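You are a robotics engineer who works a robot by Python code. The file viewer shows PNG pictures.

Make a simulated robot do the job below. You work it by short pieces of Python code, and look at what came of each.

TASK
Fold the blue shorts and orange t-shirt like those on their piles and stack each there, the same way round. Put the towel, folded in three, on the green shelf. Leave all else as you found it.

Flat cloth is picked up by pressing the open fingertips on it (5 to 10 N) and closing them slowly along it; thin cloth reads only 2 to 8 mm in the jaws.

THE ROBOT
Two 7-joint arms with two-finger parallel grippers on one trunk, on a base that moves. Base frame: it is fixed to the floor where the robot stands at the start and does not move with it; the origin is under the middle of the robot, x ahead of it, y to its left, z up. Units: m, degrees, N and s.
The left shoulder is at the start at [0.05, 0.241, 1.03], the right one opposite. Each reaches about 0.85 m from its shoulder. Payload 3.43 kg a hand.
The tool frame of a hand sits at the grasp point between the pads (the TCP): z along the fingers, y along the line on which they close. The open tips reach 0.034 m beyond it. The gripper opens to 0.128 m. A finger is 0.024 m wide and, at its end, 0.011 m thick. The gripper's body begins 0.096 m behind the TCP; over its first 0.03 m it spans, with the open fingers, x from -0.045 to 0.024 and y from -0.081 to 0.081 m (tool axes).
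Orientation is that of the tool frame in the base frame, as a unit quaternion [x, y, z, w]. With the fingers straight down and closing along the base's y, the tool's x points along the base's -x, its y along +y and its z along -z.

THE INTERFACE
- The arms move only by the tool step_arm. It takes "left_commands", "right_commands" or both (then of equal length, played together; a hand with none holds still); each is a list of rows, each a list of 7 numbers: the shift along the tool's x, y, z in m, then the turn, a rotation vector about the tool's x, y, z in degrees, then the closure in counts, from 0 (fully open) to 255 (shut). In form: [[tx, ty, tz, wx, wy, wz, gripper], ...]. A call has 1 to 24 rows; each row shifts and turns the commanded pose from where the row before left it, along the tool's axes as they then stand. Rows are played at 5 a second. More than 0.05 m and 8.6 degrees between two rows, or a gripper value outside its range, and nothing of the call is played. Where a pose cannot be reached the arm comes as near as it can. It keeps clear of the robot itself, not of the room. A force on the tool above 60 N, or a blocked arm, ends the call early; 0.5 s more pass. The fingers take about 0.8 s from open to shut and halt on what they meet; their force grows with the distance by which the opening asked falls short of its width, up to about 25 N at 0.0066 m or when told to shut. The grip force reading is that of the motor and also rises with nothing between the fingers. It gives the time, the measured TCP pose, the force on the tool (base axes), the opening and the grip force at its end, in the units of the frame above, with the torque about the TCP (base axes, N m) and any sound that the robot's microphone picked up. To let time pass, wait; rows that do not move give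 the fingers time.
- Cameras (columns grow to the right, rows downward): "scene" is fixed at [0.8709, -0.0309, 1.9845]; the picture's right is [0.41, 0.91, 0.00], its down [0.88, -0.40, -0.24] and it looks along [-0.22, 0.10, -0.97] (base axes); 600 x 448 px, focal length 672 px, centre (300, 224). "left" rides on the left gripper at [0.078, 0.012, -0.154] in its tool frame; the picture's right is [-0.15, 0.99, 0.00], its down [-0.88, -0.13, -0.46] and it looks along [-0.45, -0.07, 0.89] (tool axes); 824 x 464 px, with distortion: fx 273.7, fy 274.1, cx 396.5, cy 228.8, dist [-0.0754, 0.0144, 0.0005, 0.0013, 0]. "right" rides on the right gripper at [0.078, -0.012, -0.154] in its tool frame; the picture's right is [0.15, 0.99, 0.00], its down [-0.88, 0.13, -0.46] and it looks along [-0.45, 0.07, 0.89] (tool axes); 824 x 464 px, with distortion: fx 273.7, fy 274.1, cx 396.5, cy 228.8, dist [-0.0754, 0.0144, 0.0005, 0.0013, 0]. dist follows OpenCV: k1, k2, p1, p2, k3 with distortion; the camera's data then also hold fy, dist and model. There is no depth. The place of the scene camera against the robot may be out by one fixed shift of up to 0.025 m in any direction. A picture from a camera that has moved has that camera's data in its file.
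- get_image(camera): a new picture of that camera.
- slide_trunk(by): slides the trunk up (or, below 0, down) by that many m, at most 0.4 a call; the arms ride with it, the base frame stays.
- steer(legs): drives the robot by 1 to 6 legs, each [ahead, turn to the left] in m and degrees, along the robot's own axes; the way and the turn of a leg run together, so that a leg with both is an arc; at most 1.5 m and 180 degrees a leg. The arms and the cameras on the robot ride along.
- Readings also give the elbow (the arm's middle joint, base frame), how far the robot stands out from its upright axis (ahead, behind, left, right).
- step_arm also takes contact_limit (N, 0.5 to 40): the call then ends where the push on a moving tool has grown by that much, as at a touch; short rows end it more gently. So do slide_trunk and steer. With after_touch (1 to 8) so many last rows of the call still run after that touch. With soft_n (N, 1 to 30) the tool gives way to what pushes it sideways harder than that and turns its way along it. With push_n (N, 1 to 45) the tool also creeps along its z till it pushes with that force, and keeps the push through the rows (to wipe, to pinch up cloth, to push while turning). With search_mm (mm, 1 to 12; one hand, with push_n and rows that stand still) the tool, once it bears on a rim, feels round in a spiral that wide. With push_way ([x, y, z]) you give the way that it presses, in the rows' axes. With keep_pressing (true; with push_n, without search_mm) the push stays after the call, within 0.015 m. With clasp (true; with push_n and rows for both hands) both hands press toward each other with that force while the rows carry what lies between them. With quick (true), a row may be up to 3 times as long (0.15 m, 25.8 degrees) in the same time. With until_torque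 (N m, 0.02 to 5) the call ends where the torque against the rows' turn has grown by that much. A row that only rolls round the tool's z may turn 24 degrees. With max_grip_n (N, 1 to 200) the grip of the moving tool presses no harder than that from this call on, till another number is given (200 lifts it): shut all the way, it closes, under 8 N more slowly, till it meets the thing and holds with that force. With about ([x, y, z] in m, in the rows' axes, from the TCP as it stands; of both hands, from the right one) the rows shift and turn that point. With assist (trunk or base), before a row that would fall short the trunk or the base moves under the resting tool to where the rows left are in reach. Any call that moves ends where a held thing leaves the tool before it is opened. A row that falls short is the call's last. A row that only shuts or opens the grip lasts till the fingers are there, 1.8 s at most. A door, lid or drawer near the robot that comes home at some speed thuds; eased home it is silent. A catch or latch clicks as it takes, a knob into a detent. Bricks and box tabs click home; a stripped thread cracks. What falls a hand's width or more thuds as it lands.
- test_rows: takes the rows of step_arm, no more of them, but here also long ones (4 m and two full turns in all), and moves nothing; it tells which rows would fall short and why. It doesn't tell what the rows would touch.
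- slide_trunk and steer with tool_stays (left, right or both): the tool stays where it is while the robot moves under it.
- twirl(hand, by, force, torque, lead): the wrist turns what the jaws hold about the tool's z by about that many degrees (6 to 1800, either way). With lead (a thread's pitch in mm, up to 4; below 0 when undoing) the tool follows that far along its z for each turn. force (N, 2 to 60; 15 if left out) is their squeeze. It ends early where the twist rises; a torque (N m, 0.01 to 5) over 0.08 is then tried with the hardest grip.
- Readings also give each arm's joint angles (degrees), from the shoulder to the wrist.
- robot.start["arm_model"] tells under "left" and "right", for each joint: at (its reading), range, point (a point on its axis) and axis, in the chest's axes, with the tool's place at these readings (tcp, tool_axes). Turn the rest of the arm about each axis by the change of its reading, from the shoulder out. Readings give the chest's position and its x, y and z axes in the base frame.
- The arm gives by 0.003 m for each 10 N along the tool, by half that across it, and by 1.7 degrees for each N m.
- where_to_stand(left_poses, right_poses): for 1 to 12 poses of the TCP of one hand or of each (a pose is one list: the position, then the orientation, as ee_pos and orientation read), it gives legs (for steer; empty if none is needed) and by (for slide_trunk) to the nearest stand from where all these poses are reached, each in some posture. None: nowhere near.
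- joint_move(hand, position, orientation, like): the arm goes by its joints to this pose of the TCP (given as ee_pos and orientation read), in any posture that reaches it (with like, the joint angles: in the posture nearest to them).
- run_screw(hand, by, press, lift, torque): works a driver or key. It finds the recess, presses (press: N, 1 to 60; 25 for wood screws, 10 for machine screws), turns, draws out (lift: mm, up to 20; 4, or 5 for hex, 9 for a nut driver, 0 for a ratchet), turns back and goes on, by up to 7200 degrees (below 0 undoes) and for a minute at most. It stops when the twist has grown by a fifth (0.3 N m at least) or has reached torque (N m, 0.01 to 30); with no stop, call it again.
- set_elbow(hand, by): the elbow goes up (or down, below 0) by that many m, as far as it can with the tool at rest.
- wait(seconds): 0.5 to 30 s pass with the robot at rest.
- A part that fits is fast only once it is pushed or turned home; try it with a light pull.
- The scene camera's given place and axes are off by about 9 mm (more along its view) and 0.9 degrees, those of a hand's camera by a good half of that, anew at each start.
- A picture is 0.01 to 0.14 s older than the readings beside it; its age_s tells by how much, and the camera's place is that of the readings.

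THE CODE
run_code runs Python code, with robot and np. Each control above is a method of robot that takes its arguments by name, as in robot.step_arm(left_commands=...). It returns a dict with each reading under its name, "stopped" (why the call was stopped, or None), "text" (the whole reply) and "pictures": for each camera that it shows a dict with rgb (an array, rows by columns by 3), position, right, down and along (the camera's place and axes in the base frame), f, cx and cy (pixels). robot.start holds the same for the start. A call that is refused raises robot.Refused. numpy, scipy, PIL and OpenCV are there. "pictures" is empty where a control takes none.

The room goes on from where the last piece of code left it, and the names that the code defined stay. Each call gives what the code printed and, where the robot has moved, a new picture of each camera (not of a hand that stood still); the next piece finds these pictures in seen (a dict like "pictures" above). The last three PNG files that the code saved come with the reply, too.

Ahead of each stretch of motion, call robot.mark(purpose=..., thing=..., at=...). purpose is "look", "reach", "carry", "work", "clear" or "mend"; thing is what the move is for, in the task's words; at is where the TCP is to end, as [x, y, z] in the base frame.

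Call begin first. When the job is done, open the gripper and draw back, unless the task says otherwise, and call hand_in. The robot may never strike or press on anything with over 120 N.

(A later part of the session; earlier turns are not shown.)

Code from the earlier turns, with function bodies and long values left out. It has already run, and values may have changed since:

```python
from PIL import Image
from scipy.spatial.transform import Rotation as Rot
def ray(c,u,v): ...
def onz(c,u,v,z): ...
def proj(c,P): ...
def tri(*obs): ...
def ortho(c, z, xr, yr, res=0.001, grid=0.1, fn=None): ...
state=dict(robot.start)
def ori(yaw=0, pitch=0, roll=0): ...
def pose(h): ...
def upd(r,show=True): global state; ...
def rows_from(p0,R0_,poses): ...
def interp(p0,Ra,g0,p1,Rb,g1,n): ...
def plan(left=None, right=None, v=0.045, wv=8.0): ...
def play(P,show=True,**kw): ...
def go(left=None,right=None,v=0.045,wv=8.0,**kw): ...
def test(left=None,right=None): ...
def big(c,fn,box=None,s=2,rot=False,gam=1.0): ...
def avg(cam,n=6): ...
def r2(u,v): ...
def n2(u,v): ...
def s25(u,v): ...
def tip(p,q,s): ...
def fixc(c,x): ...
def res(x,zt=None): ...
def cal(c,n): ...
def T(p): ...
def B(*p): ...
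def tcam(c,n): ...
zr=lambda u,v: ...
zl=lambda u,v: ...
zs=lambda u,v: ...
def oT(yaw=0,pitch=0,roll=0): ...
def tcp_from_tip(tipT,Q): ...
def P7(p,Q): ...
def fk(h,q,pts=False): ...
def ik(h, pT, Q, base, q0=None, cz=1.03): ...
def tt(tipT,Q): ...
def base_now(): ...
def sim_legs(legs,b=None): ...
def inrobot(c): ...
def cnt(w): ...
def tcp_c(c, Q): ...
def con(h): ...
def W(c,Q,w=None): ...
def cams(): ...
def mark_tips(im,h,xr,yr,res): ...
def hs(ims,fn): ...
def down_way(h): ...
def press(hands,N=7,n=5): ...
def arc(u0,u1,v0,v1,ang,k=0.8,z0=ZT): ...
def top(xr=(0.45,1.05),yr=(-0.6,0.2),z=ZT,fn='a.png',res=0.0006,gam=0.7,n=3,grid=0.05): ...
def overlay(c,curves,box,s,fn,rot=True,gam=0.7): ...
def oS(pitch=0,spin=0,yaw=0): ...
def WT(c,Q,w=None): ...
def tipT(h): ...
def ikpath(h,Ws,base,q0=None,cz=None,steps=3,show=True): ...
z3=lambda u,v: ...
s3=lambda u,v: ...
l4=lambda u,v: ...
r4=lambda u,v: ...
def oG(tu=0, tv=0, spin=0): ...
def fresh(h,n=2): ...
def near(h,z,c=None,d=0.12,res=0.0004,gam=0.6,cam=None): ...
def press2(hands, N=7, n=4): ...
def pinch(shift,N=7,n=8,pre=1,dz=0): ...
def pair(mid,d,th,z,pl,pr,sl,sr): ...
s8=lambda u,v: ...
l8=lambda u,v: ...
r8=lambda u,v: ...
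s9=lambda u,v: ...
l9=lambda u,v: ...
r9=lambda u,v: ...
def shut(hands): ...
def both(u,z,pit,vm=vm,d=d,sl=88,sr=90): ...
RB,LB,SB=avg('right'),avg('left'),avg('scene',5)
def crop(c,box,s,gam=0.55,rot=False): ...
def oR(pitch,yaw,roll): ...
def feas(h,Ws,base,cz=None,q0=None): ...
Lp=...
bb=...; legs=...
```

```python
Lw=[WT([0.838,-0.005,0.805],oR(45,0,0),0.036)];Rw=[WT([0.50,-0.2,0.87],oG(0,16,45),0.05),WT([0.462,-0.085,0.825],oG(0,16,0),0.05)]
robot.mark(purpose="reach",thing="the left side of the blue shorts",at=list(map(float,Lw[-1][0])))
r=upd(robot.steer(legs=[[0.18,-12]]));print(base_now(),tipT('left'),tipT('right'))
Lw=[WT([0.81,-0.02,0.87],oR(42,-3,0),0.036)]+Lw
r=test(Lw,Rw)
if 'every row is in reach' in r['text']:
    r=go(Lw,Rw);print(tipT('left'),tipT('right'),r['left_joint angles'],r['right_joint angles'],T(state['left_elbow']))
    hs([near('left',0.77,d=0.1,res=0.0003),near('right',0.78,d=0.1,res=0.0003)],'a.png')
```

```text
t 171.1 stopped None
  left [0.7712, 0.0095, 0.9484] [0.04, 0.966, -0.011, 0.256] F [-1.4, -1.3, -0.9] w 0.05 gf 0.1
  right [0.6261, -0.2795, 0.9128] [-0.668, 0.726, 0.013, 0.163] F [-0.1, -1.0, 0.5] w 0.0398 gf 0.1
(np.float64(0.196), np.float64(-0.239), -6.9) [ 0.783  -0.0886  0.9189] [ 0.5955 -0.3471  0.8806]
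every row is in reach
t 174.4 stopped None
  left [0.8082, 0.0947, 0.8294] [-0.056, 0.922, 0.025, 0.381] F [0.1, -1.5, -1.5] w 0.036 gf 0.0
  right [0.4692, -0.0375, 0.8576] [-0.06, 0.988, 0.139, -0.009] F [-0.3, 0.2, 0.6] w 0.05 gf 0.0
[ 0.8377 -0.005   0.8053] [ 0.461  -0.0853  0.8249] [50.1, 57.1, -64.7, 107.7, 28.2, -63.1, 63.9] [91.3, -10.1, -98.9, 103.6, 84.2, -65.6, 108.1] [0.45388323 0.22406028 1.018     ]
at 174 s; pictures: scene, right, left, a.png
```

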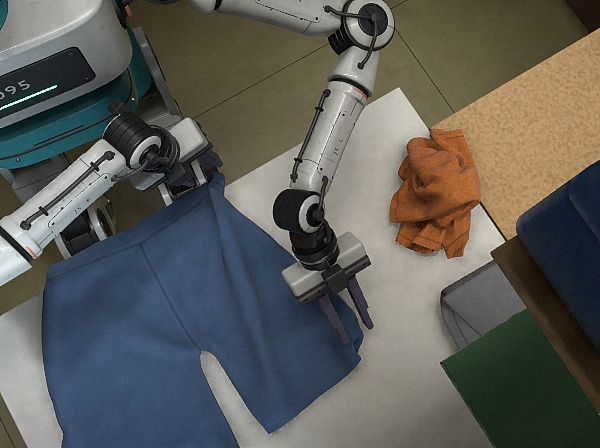

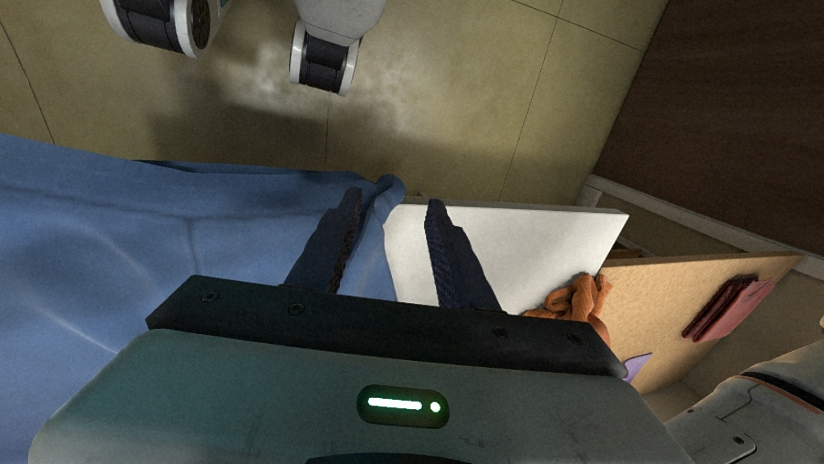

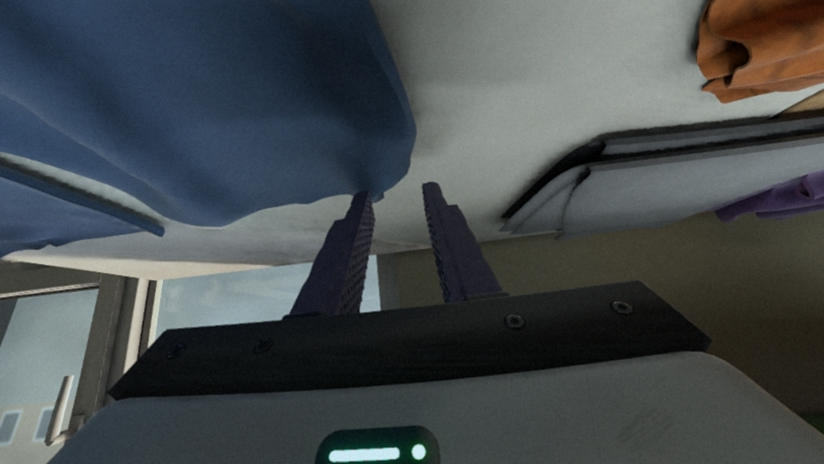

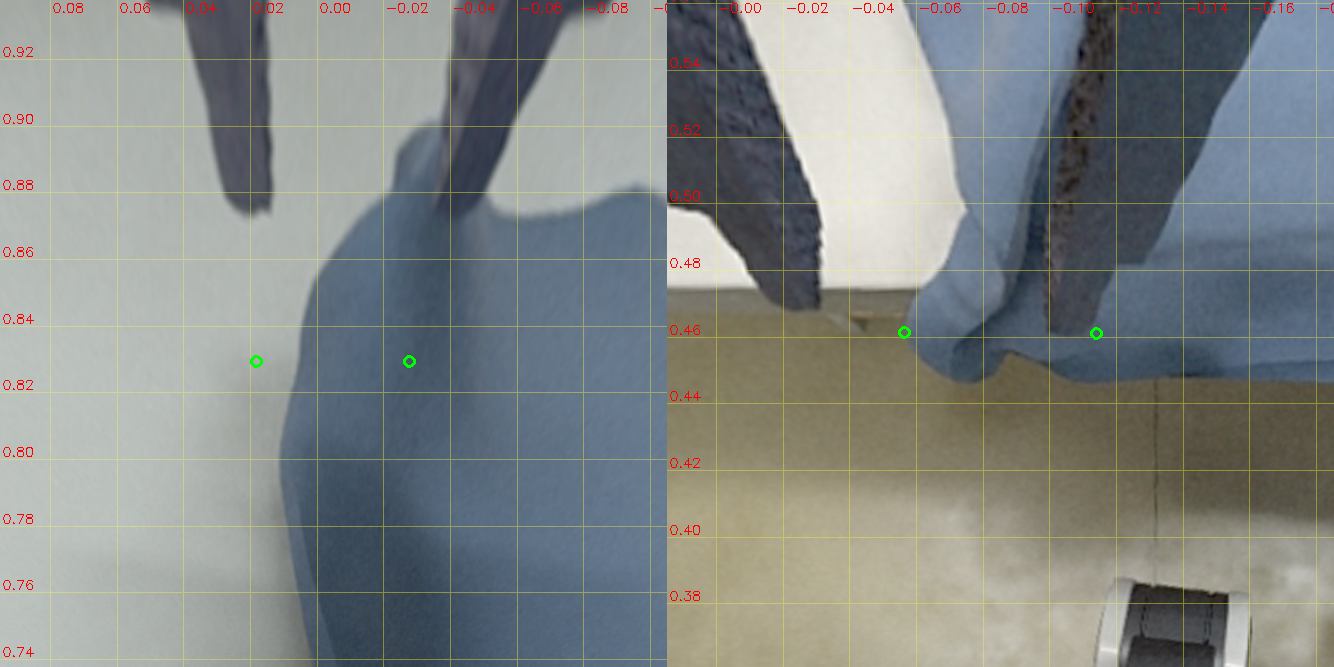

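```python
go([WT([0.838,-0.008,0.79],oR(45,0,0)),WT([0.838,-0.009,0.777],oR(45,0,0))],[WT([0.463,-0.074,0.795],oG(0,16,0),0.046),WT([0.464,-0.068,0.762],oG(0,14,0),0.046)],v=0.02,show=False)
r=press2(['left'],N=7,n=4)
r=pinch({'left':-0.012},N=7,n=7)
r=go(None,[WT([0.464,-0.069,0.761],oG(0,14,0),0.03),WT([0.464,-0.070,0.760],oG(0,14,0),0.012),WT([0.464,-0.071,0.760],oG(0,14,0),0.0),WT([0.464,-0.072,0.761],oG(0,14,0),0.0),WT([0.464,-0.073,0.762],oG(0,14,0),0.0)])
print(tipT('left'),tipT('right'))
```

```text
t 176.6 stopped None
  left [0.8095, 0.0906, 0.7939] [-0.056, 0.92, 0.021, 0.388] F [-2.4, -0.7, 6.8] w 0.0357 gf 0.0
  right [0.4696, -0.0185, 0.7955] [-0.061, 0.991, 0.122, -0.008] F [0.1, -0.9, 0.8] w 0.0459 gf 0.1
[array([ 0.8388, -0.0095,  0.7702])]
t 178.8 stopped None
  left [0.8117, 0.0797, 0.7939] [-0.058, 0.918, 0.023, 0.391] F [-0.8, 0.0, 7.3] w 0.0065 gf 14.1
  right [0.4695, -0.0185, 0.7954] [-0.061, 0.991, 0.122, -0.008] F [0.0, -1.1, 1.0] w 0.0459 gf 0.0
[array([ 0.8399, -0.0204,  0.7703])]
t 180.1 stopped None
  left [0.8117, 0.0796, 0.7939] [-0.058, 0.918, 0.023, 0.391] F [-0.7, 0.1, 7.2] w 0.0065 gf 13.9
  right [0.4705, -0.0242, 0.7947] [-0.061, 0.991, 0.122, -0.008] F [-0.7, -1.1, -0.6] w 0.0037 gf 24.7
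[ 0.8398 -0.0205  0.7703] [ 0.464  -0.0734  0.7617]
at 180 s; pictures: scene, right, left
```

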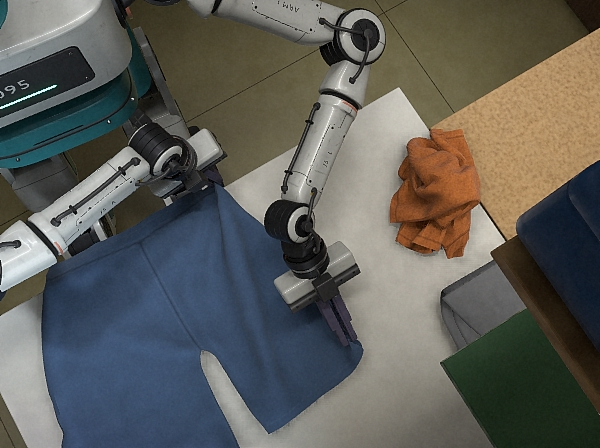

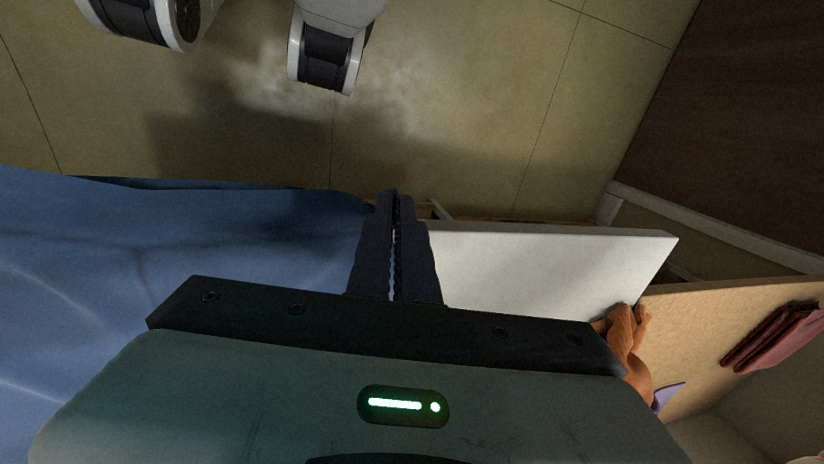

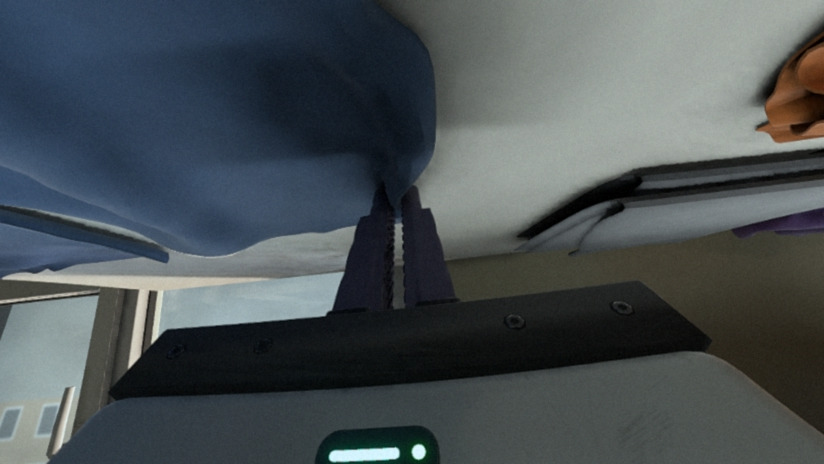

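```python
Lw=[WT([0.843,0.0,0.81],oR(45,0,0)),WT([0.848,-0.055,0.92],oR(47,-5,5)),WT([0.852,-0.16,0.99],oR(50,-10,12)),WT([0.855,-0.255,1.0],oR(52,-15,20))]
Rw=[WT([0.462,-0.072,0.795],oG(0,14,0)),WT([0.462,-0.115,0.87],oG(0,10,0)),WT([0.462,-0.185,0.915],oG(0,12,0)),WT([0.462,-0.25,0.92],oG(0,20,0))]
r=test(Lw,Rw)
if 'every row is in reach' in r['text']:
    robot.mark(purpose="work",thing="fold the blue shorts lengthwise",at=list(map(float,B(0.86,-0.47,0.82))))
    r=go(Lw,Rw,v=0.03);print(tipT('left'),tipT('right'),r['left_joint angles'],r['right_joint angles'],T(state['left_elbow']))
```

```text
every row is in reach
t 184.1 stopped None
  left [0.8558, -0.1451, 1.0147] [0.218, 0.875, 0.042, 0.43] F [-1.8, -2.0, -1.9] w 0.0044 gf 25.2
  right [0.491, -0.2023, 0.9524] [-0.06, 0.983, 0.172, -0.01] F [-0.2, 0.5, 0.3] w 0.0037 gf 25.5
[ 0.8571 -0.256   0.9934] [ 0.4625 -0.2494  0.9204] [77.5, 25.7, -68.2, 99.6, 37.1, -80.8, 38.7] [95.4, 26.6, -84.8, 131.6, 95.7, -72.8, 98.8] [0.57255713 0.07539453 1.075     ]
at 184 s; pictures: scene, right, left
```

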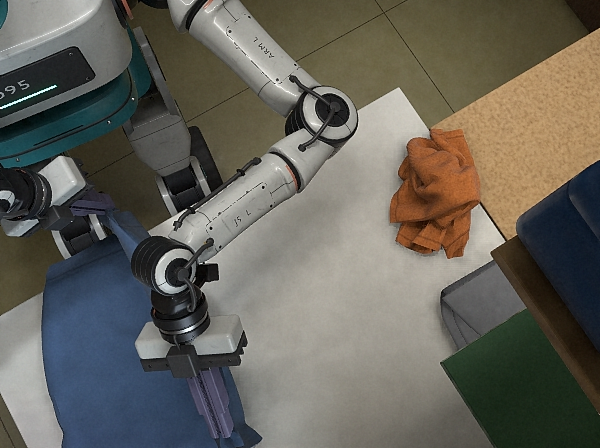

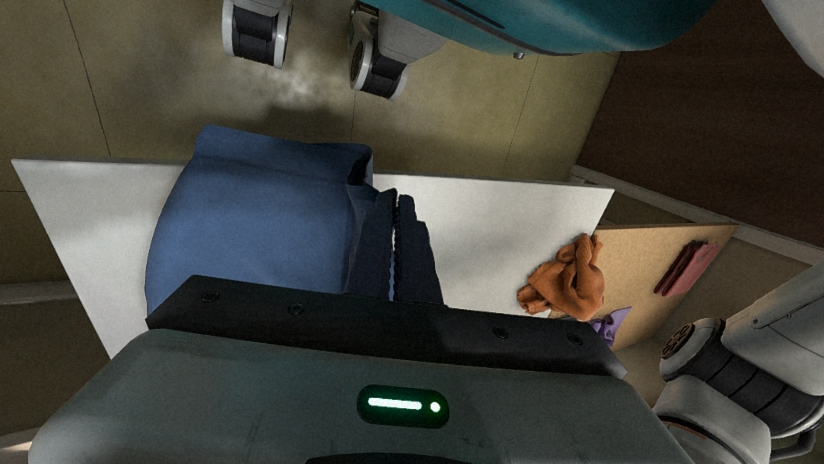

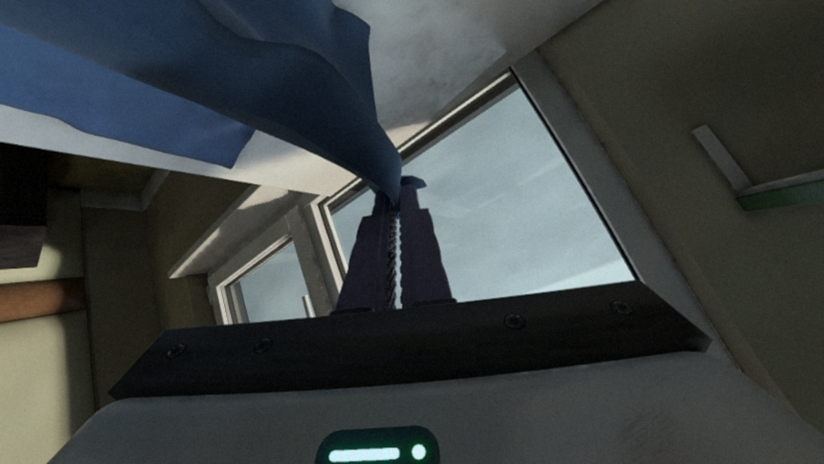

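```python
Lw=[WT([0.858,-0.34,0.95],oR(54,-20,32)),WT([0.86,-0.415,0.875],oR(55,-25,45)),WT([0.862,-0.455,0.815],oR(55,-28,55))]
Rw=[WT([0.462,-0.31,0.89],oG(0,35,0)),WT([0.462,-0.355,0.845],oG(0,46,0)),WT([0.462,-0.378,0.805],oG(0,52,0))]
r=test(Lw,Rw)
if 'every row is in reach' in r['text']:
    r=go(Lw,Rw,v=0.03);print(tipT('left'),tipT('right'),r['left_joint angles'],r['right_joint angles'],T(state['left_elbow']))
    top(xr=(0.38,1.0),yr=(-0.62,0.0),res=0.0006);
```

```text
every row is in reach
t 188.8 stopped None
  left [0.8848, -0.3361, 0.8341] [0.545, 0.701, 0.136, 0.439] F [-4.5, -0.5, -2.5] w 0.0044 gf 24.8
  right [0.5091, -0.3462, 0.8253] [-0.054, 0.896, 0.439, -0.024] F [6.3, -2.7, 0.0] w 0.0037 gf 24.9
[ 0.8615 -0.4549  0.8145] [ 0.463  -0.3791  0.8045] [70.4, -2.5, -91.1, 62.0, 22.0, -48.8, 13.9] [56.9, 76.1, -88.7, 126.8, 117.9, -40.4, 15.1] [ 0.56198992 -0.07544756  1.024     ]
at 189 s; pictures: scene, right, left, a.png
```

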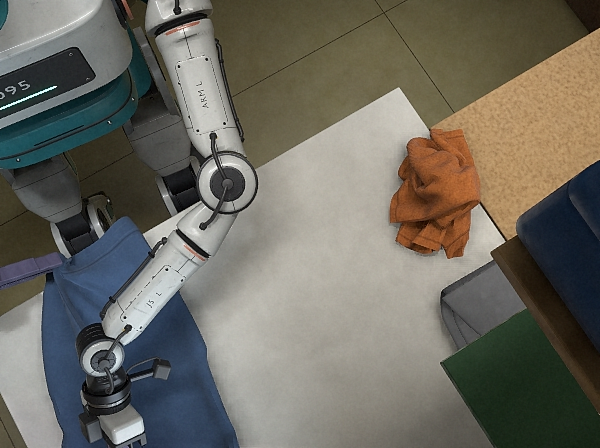

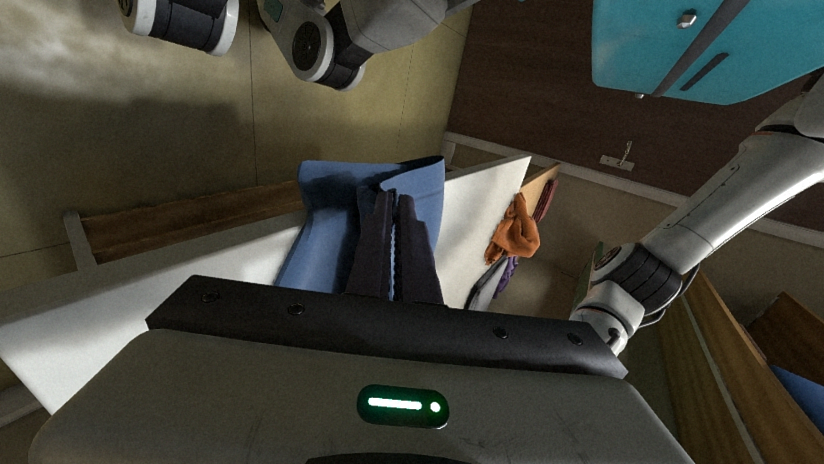

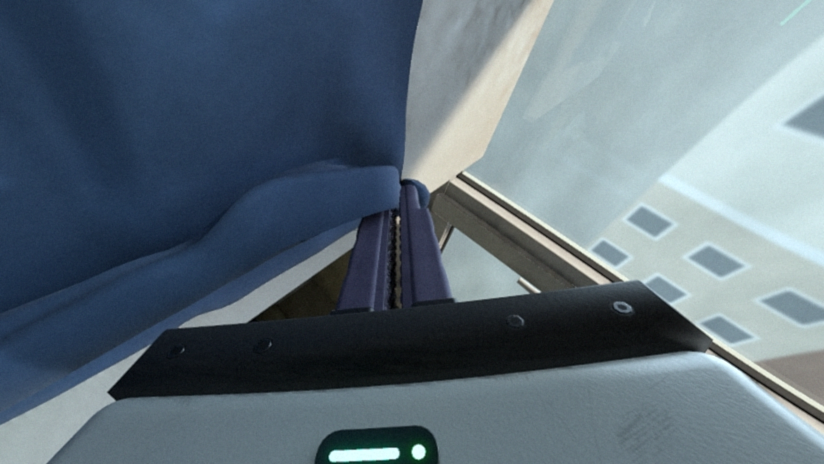

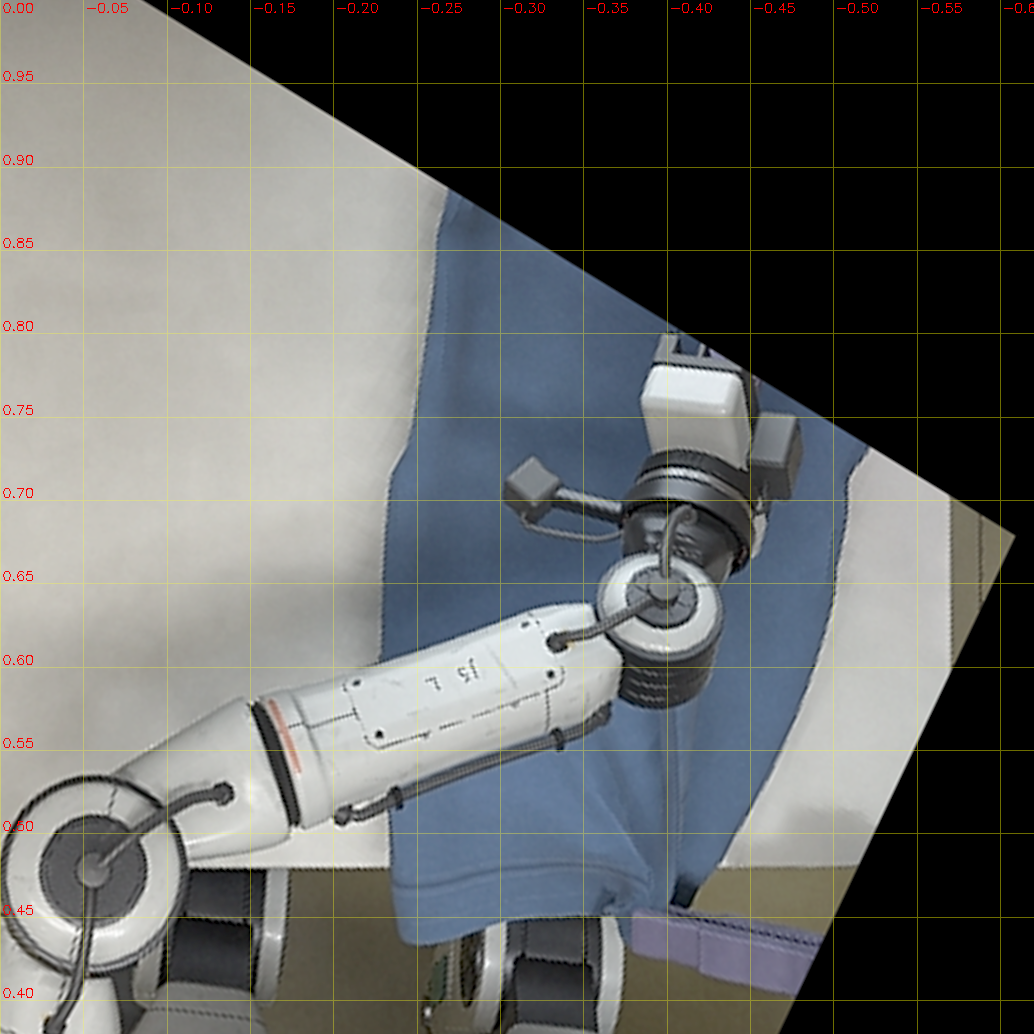

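```python
Lw=[WT([0.855,-0.478,0.80],oR(55,-28,60))]
Rw=[WT([0.465,-0.402,0.785],oG(0,55,0))]
r=test(Lw,Rw)
if 'every row is in reach' in r['text']:
    r=go(Lw,Rw,v=0.012);print(tipT('left'),tipT('right'))
    top(xr=(0.38,1.0),yr=(-0.62,0.0),res=0.0006);big(avg('right'),'b.png',(250,130,480,320),5,False,0.6)
```

```text
every row is in reach
t 190.2 stopped None
  left [0.8818, -0.3588, 0.8197] [0.575, 0.675, 0.153, 0.436] F [-2.8, -0.4, -1.2] w 0.0044 gf 24.7
  right [0.5131, -0.3691, 0.8052] [-0.055, 0.885, 0.461, -0.028] F [2.0, -1.4, -0.1] w 0.0037 gf 25.2
[ 0.8558 -0.4773  0.8002] [ 0.464  -0.4013  0.7857]
at 190 s; pictures: scene, right, left, a.png, b.png
```

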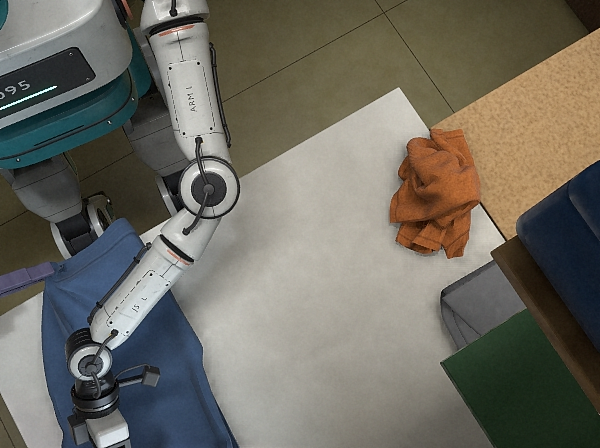

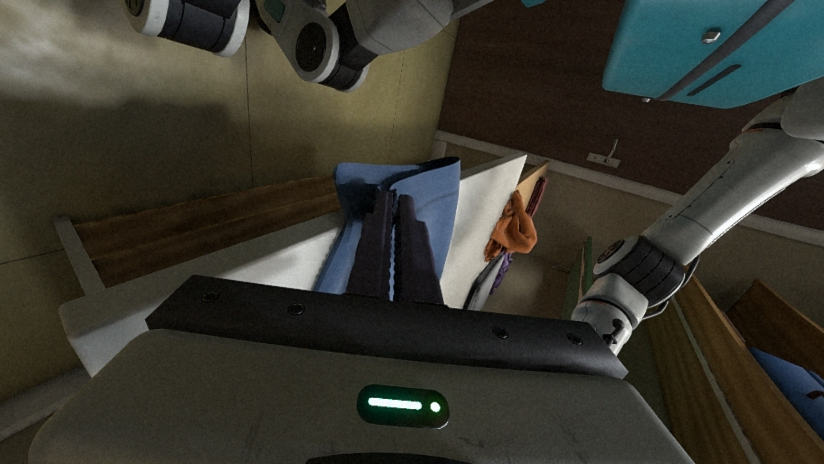

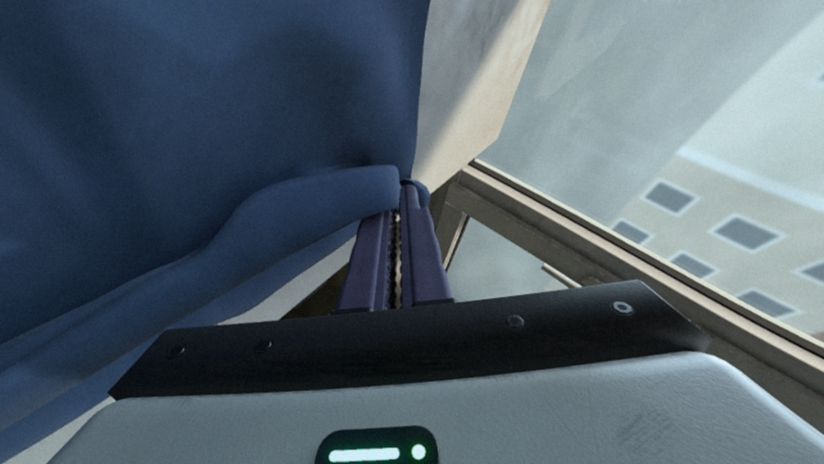

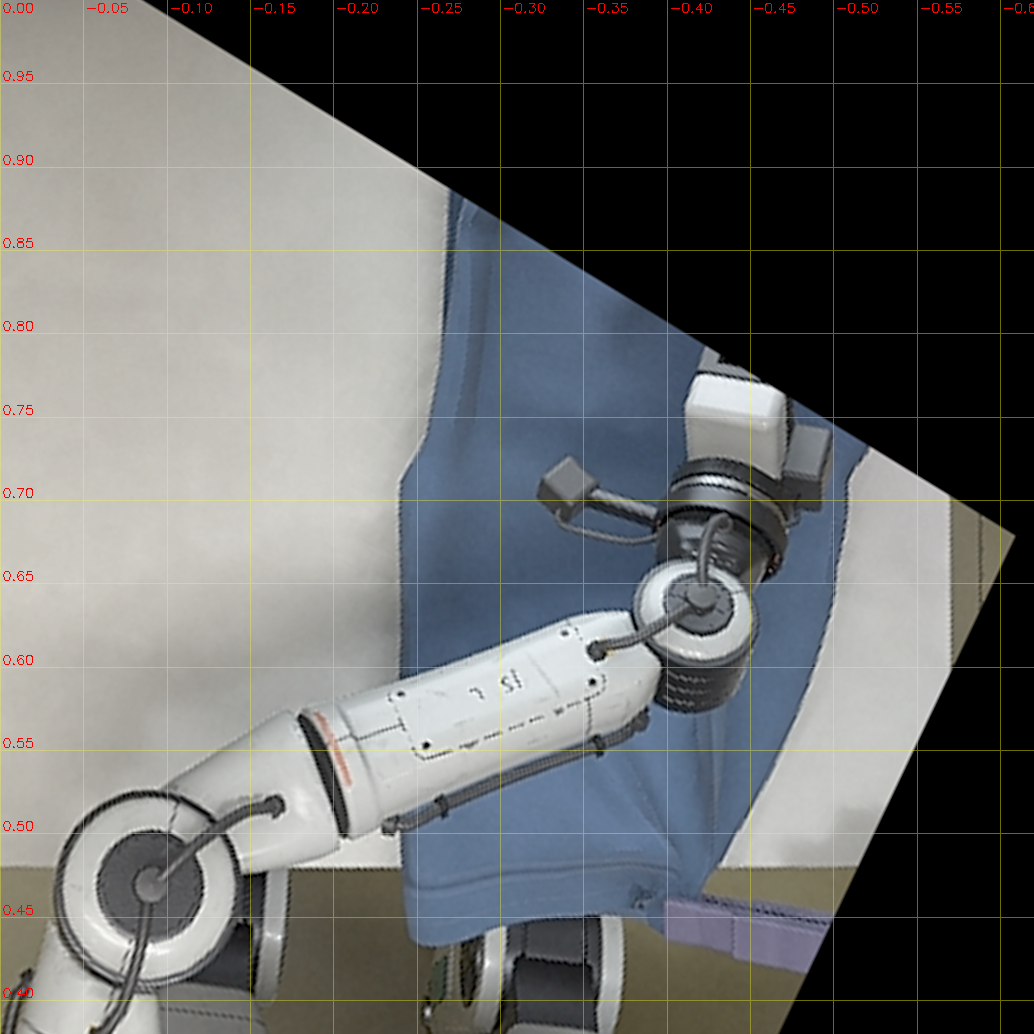

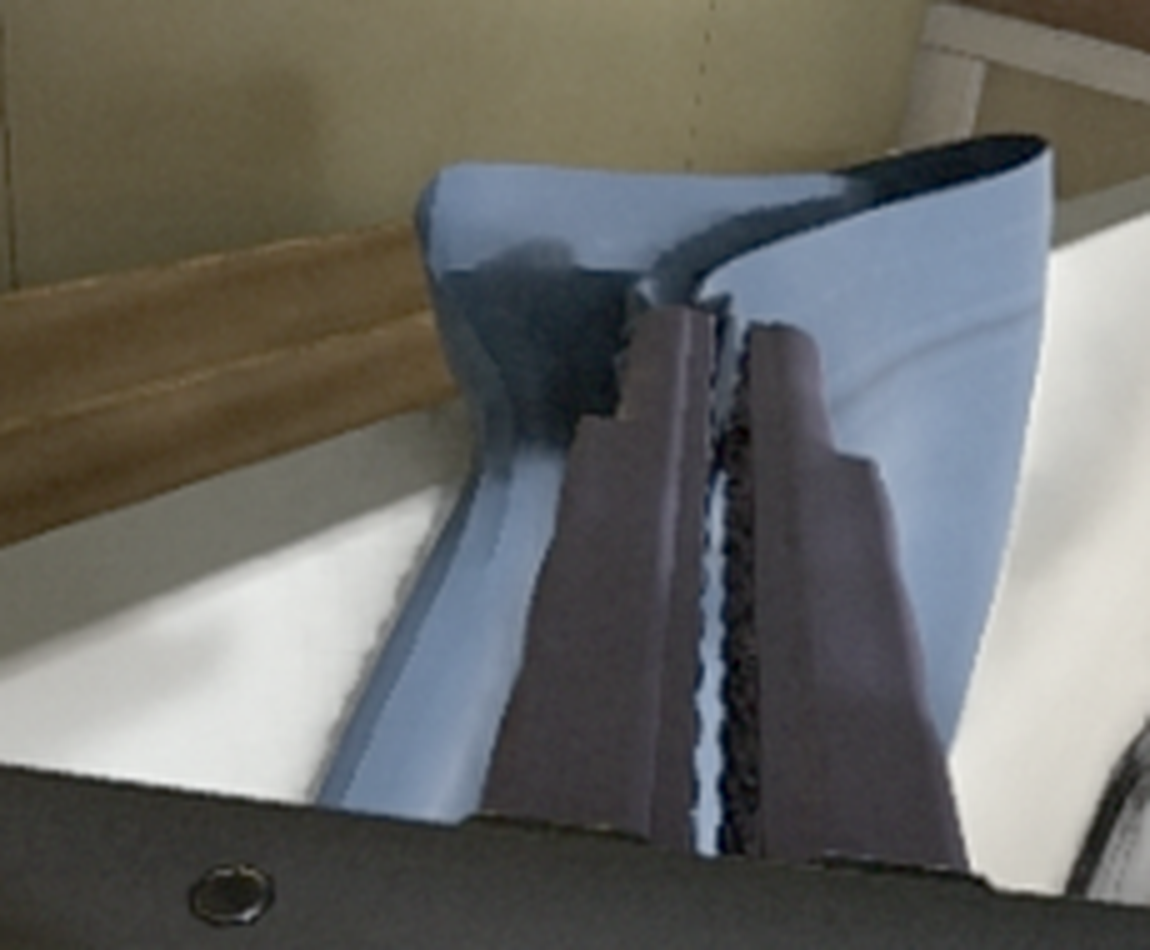

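```python
Lw=[WT([0.855,-0.481,0.803],oR(55,-28,60),0.02),WT([0.852,-0.487,0.806],oR(55,-28,60),0.026),WT([0.82,-0.50,0.83],oR(55,-28,55),0.03),WT([0.72,-0.38,0.92],oR(50,-20,50),0.05),WT([0.60,-0.16,0.93],oG(25,0,-80),0.06)]
Rw=[WT([0.464,-0.405,0.789],oG(0,55,0),0.018),WT([0.464,-0.415,0.792],oG(0,55,0),0.022),WT([0.464,-0.47,0.805],oG(0,50,0),0.03),WT([0.52,-0.50,0.88],oG(0,25,35),0.05),WT([0.58,-0.47,0.93],oG(10,5,85),0.06)]
r=test(Lw,Rw)
if 'every row is in reach' in r['text']:
    robot.mark(purpose="clear",thing="the blue shorts",at=list(map(float,Rw[-1][0])))
    r=go(Lw,Rw,v=[0.003,0.006,0.02,0.04,0.045]);print(tipT('left'),tipT('right'),r['left_joint angles'],r['right_joint angles'],T(state['left_elbow']))
    top(xr=(0.38,1.0),yr=(-0.62,0.0),res=0.0006);
```

```text
every row is in reach
t 194.9 stopped None
  left [0.6014, -0.0869, 0.961] [0.582, 0.783, 0.152, 0.159] F [-0.1, -0.4, -1.2] w 0.0605 gf 0.1
  right [0.6286, -0.3972, 0.9625] [0.719, -0.688, 0.021, -0.092] F [-0.2, -1.5, 1.3] w 0.0605 gf 0.0
[ 0.6008 -0.1599  0.9303] [ 0.5809 -0.4684  0.9291] [96.2, 37.2, -85.0, 136.9, 75.3, -99.5, 24.3] [88.4, 53.3, -74.6, 123.7, 90.5, -93.6, -22.4] [0.55436397 0.13205147 1.159     ]
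at 195 s; pictures: scene, right, left, a.png
```

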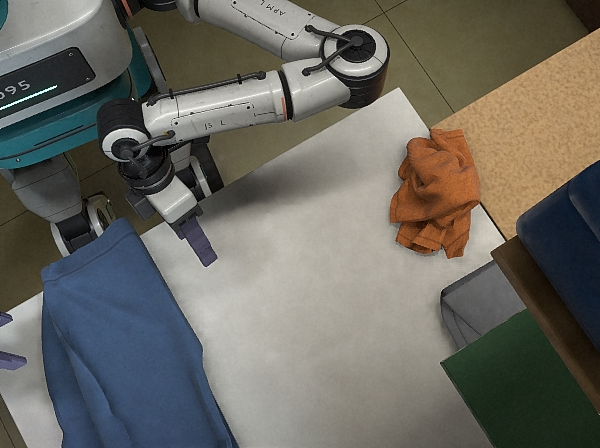

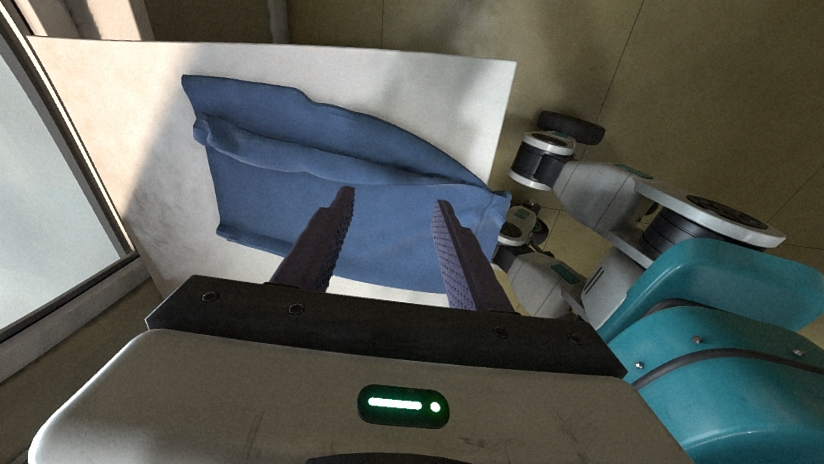

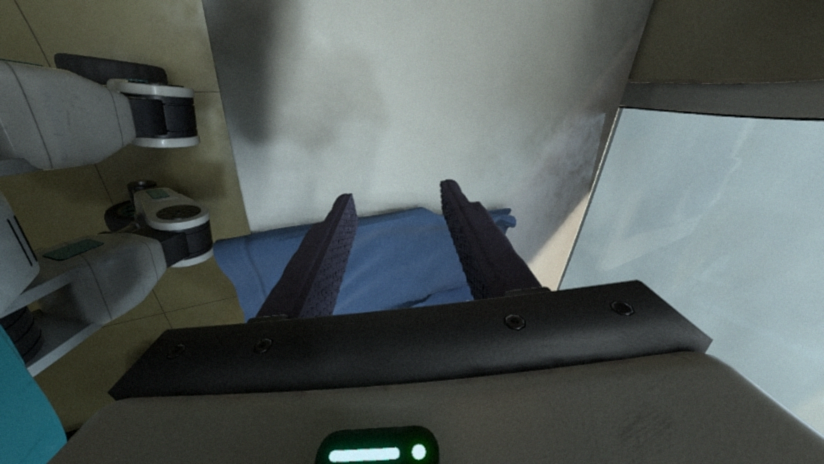

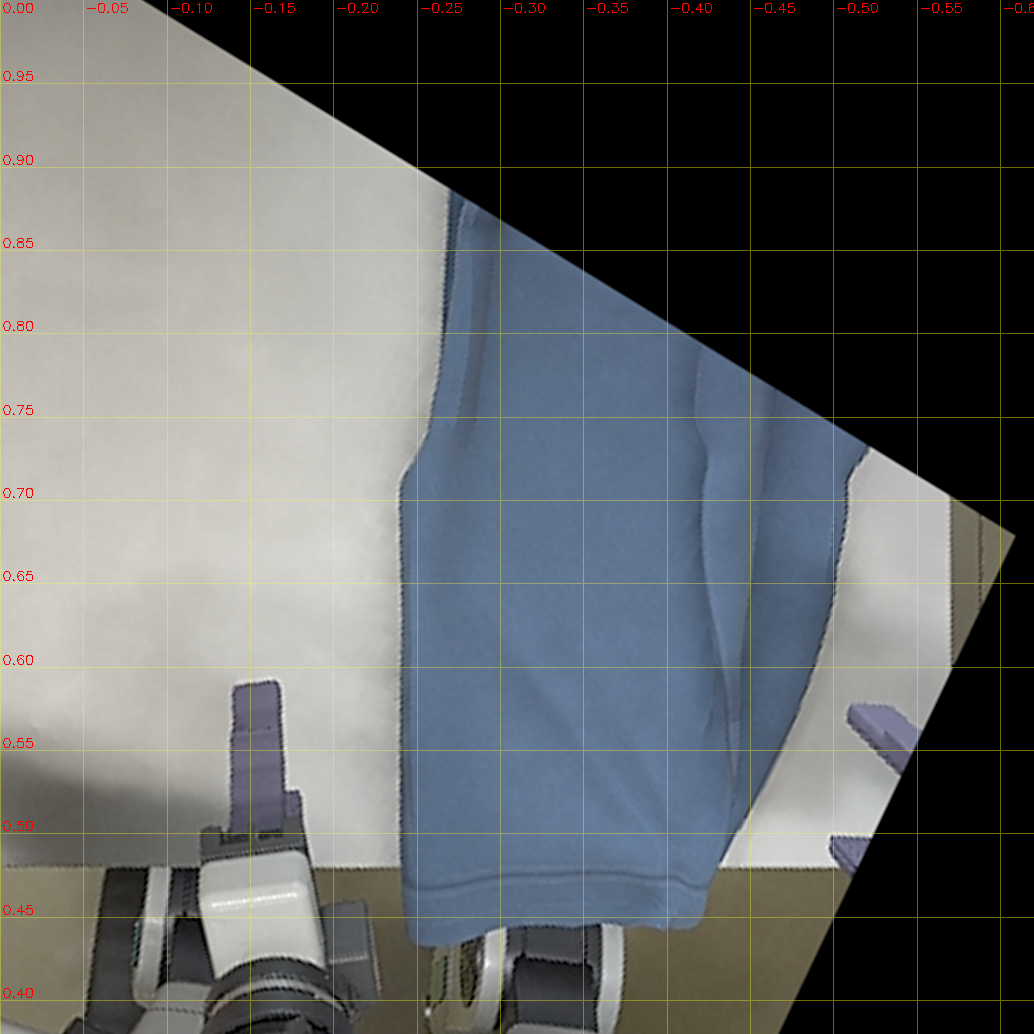

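```python
RC,LC,SC=avg('right'),avg('left'),avg('scene',4);RCt,LCt,SCt=tcam(RC,'right'),tcam(LC,'left'),tcam(SC,'scene')
big(RC,'a.png',(170,60,520,260),4.5,False,0.6)
a=ortho(RCt,0.77,(0.42,0.98),(-0.62,-0.2),res=0.0005,grid=0.05);b=ortho(RCt,0.785,(0.42,0.98),(-0.62,-0.2),res=0.0005,grid=0.05)
hs([(255*(i/255.)**0.65).astype(np.uint8) for i in(a,b)],'b.png');big(SC,'c.png',(20,260,170,448),6,False,0.55)
```

```text
at 195 s; pictures: a.png, b.png, c.png
```

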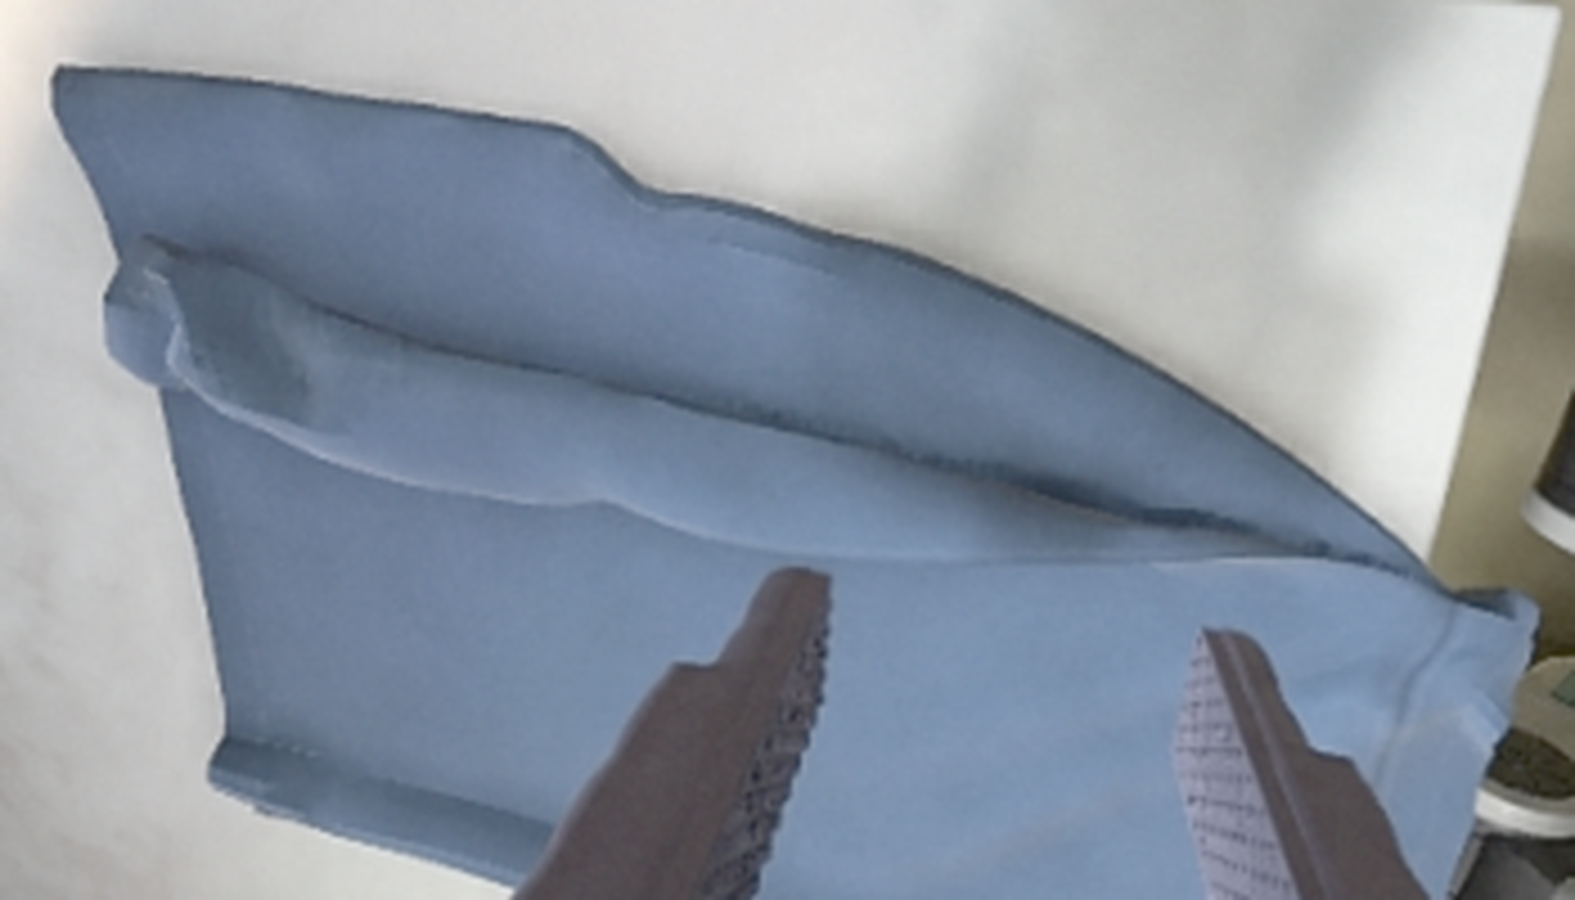

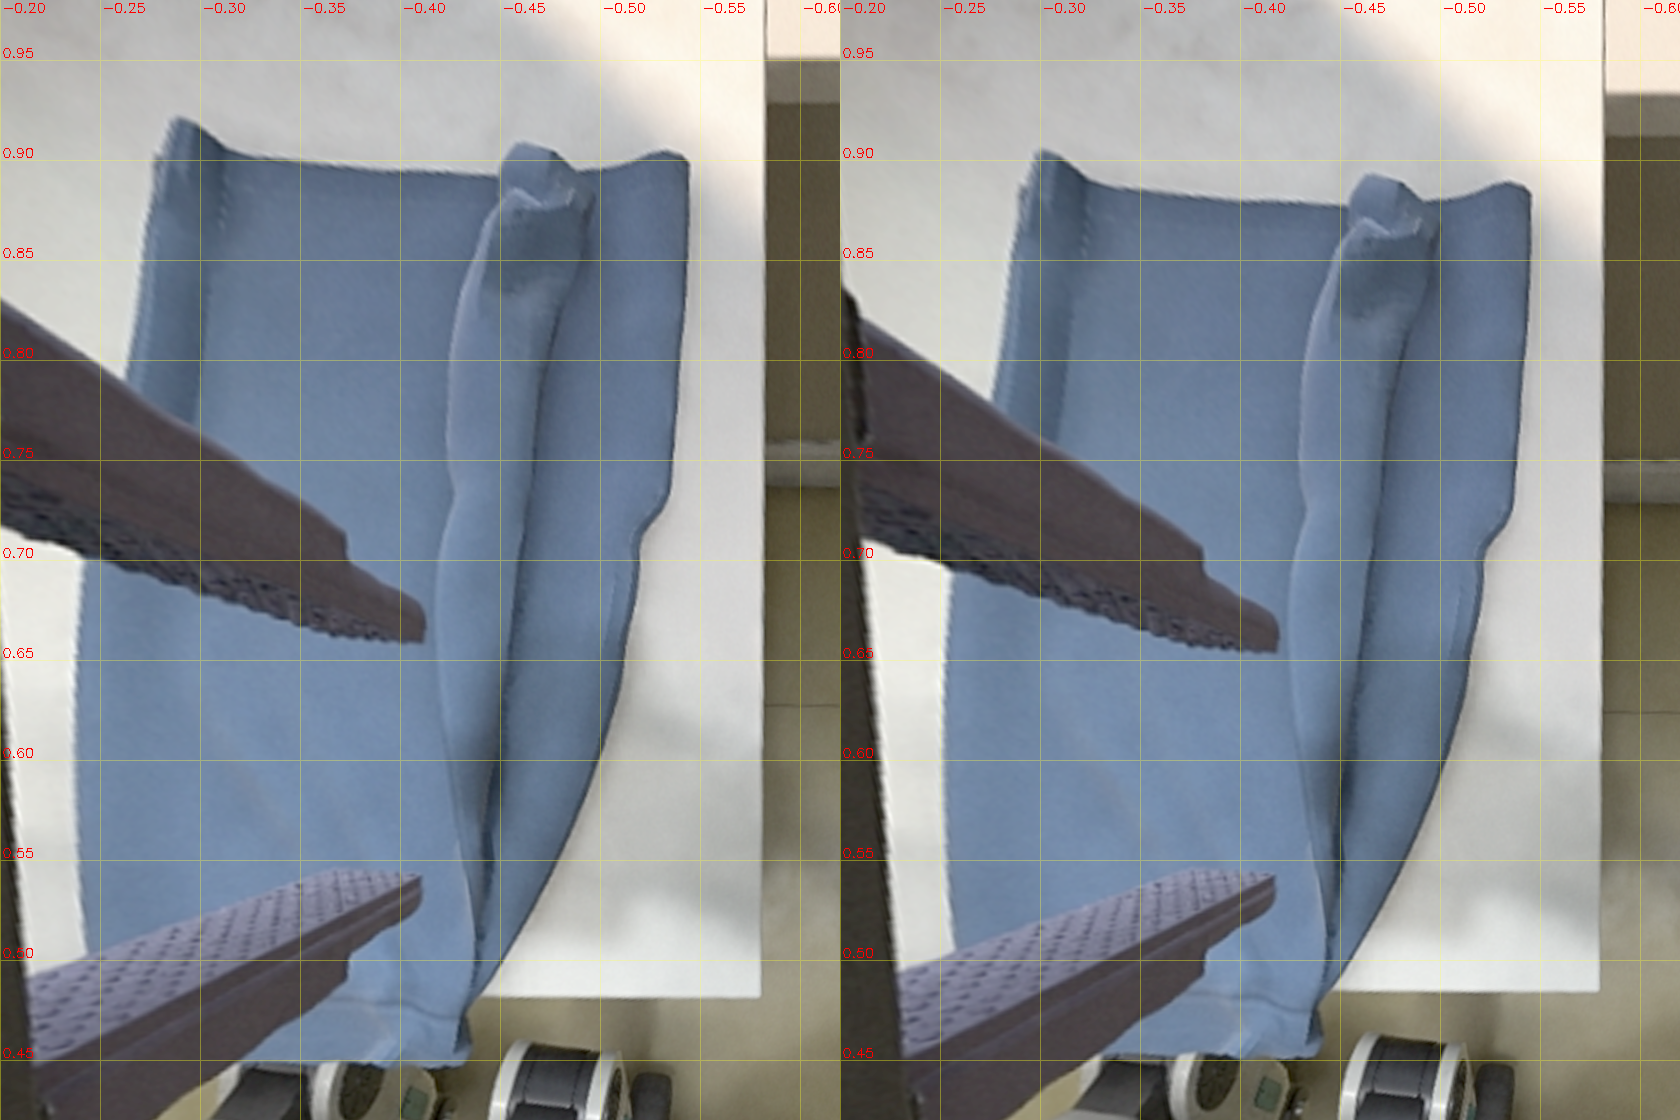

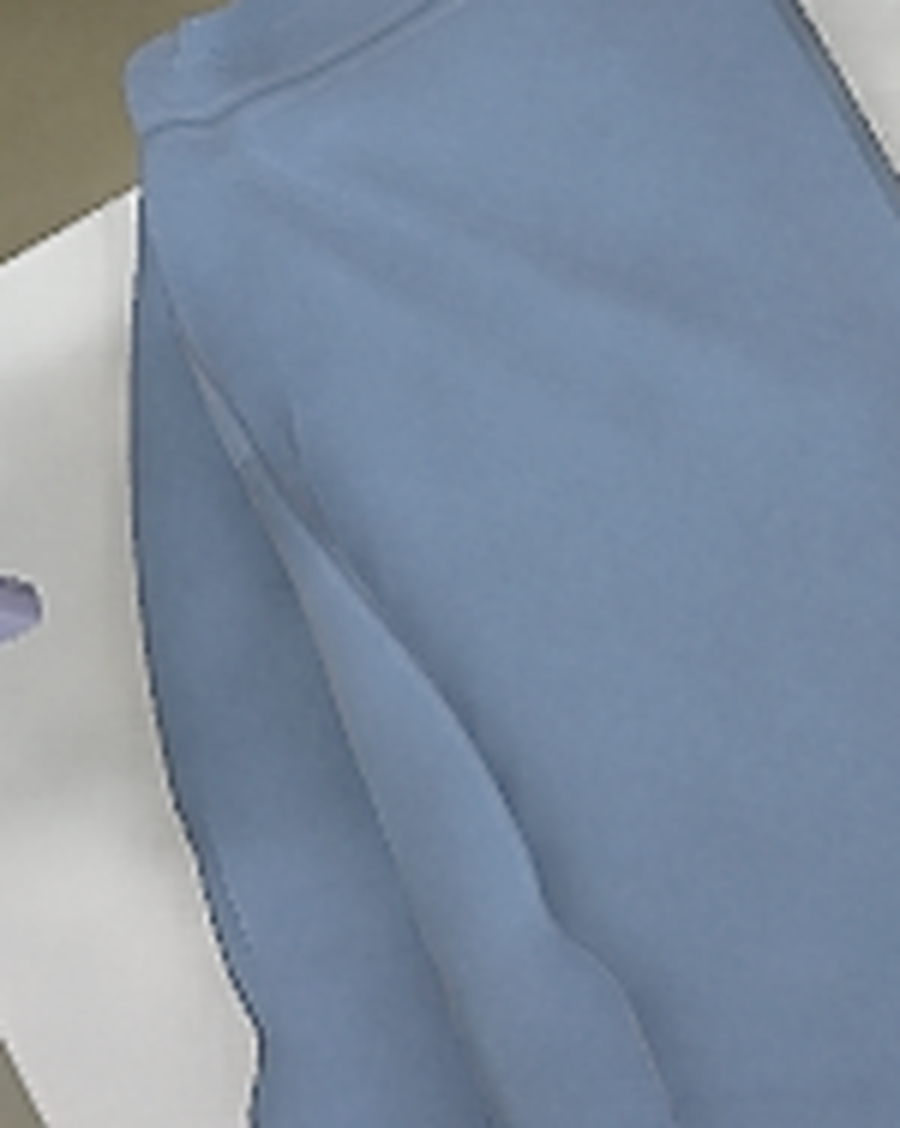

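```python
print(base_now(), tipT('left'), tipT('right'))
```

```text
(np.float64(0.202), np.float64(-0.241), -6.9) [ 0.6008 -0.1599  0.9303] [ 0.5809 -0.4684  0.9291]
at 195 s; pictures: none, as the robot has not moved
```

```python
c=top((0.35,1.2),(-0.65,0.5),z=0.77,fn='a.png',res=0.001)
cl=fresh('left',3);cr=fresh('right',3)
big(cl,'b.png',s=1.5,gam=0.7);big(cr,'c.png',s=1.5,gam=0.7)
```

```text
at 195 s; pictures: a.png, b.png, c.png
```

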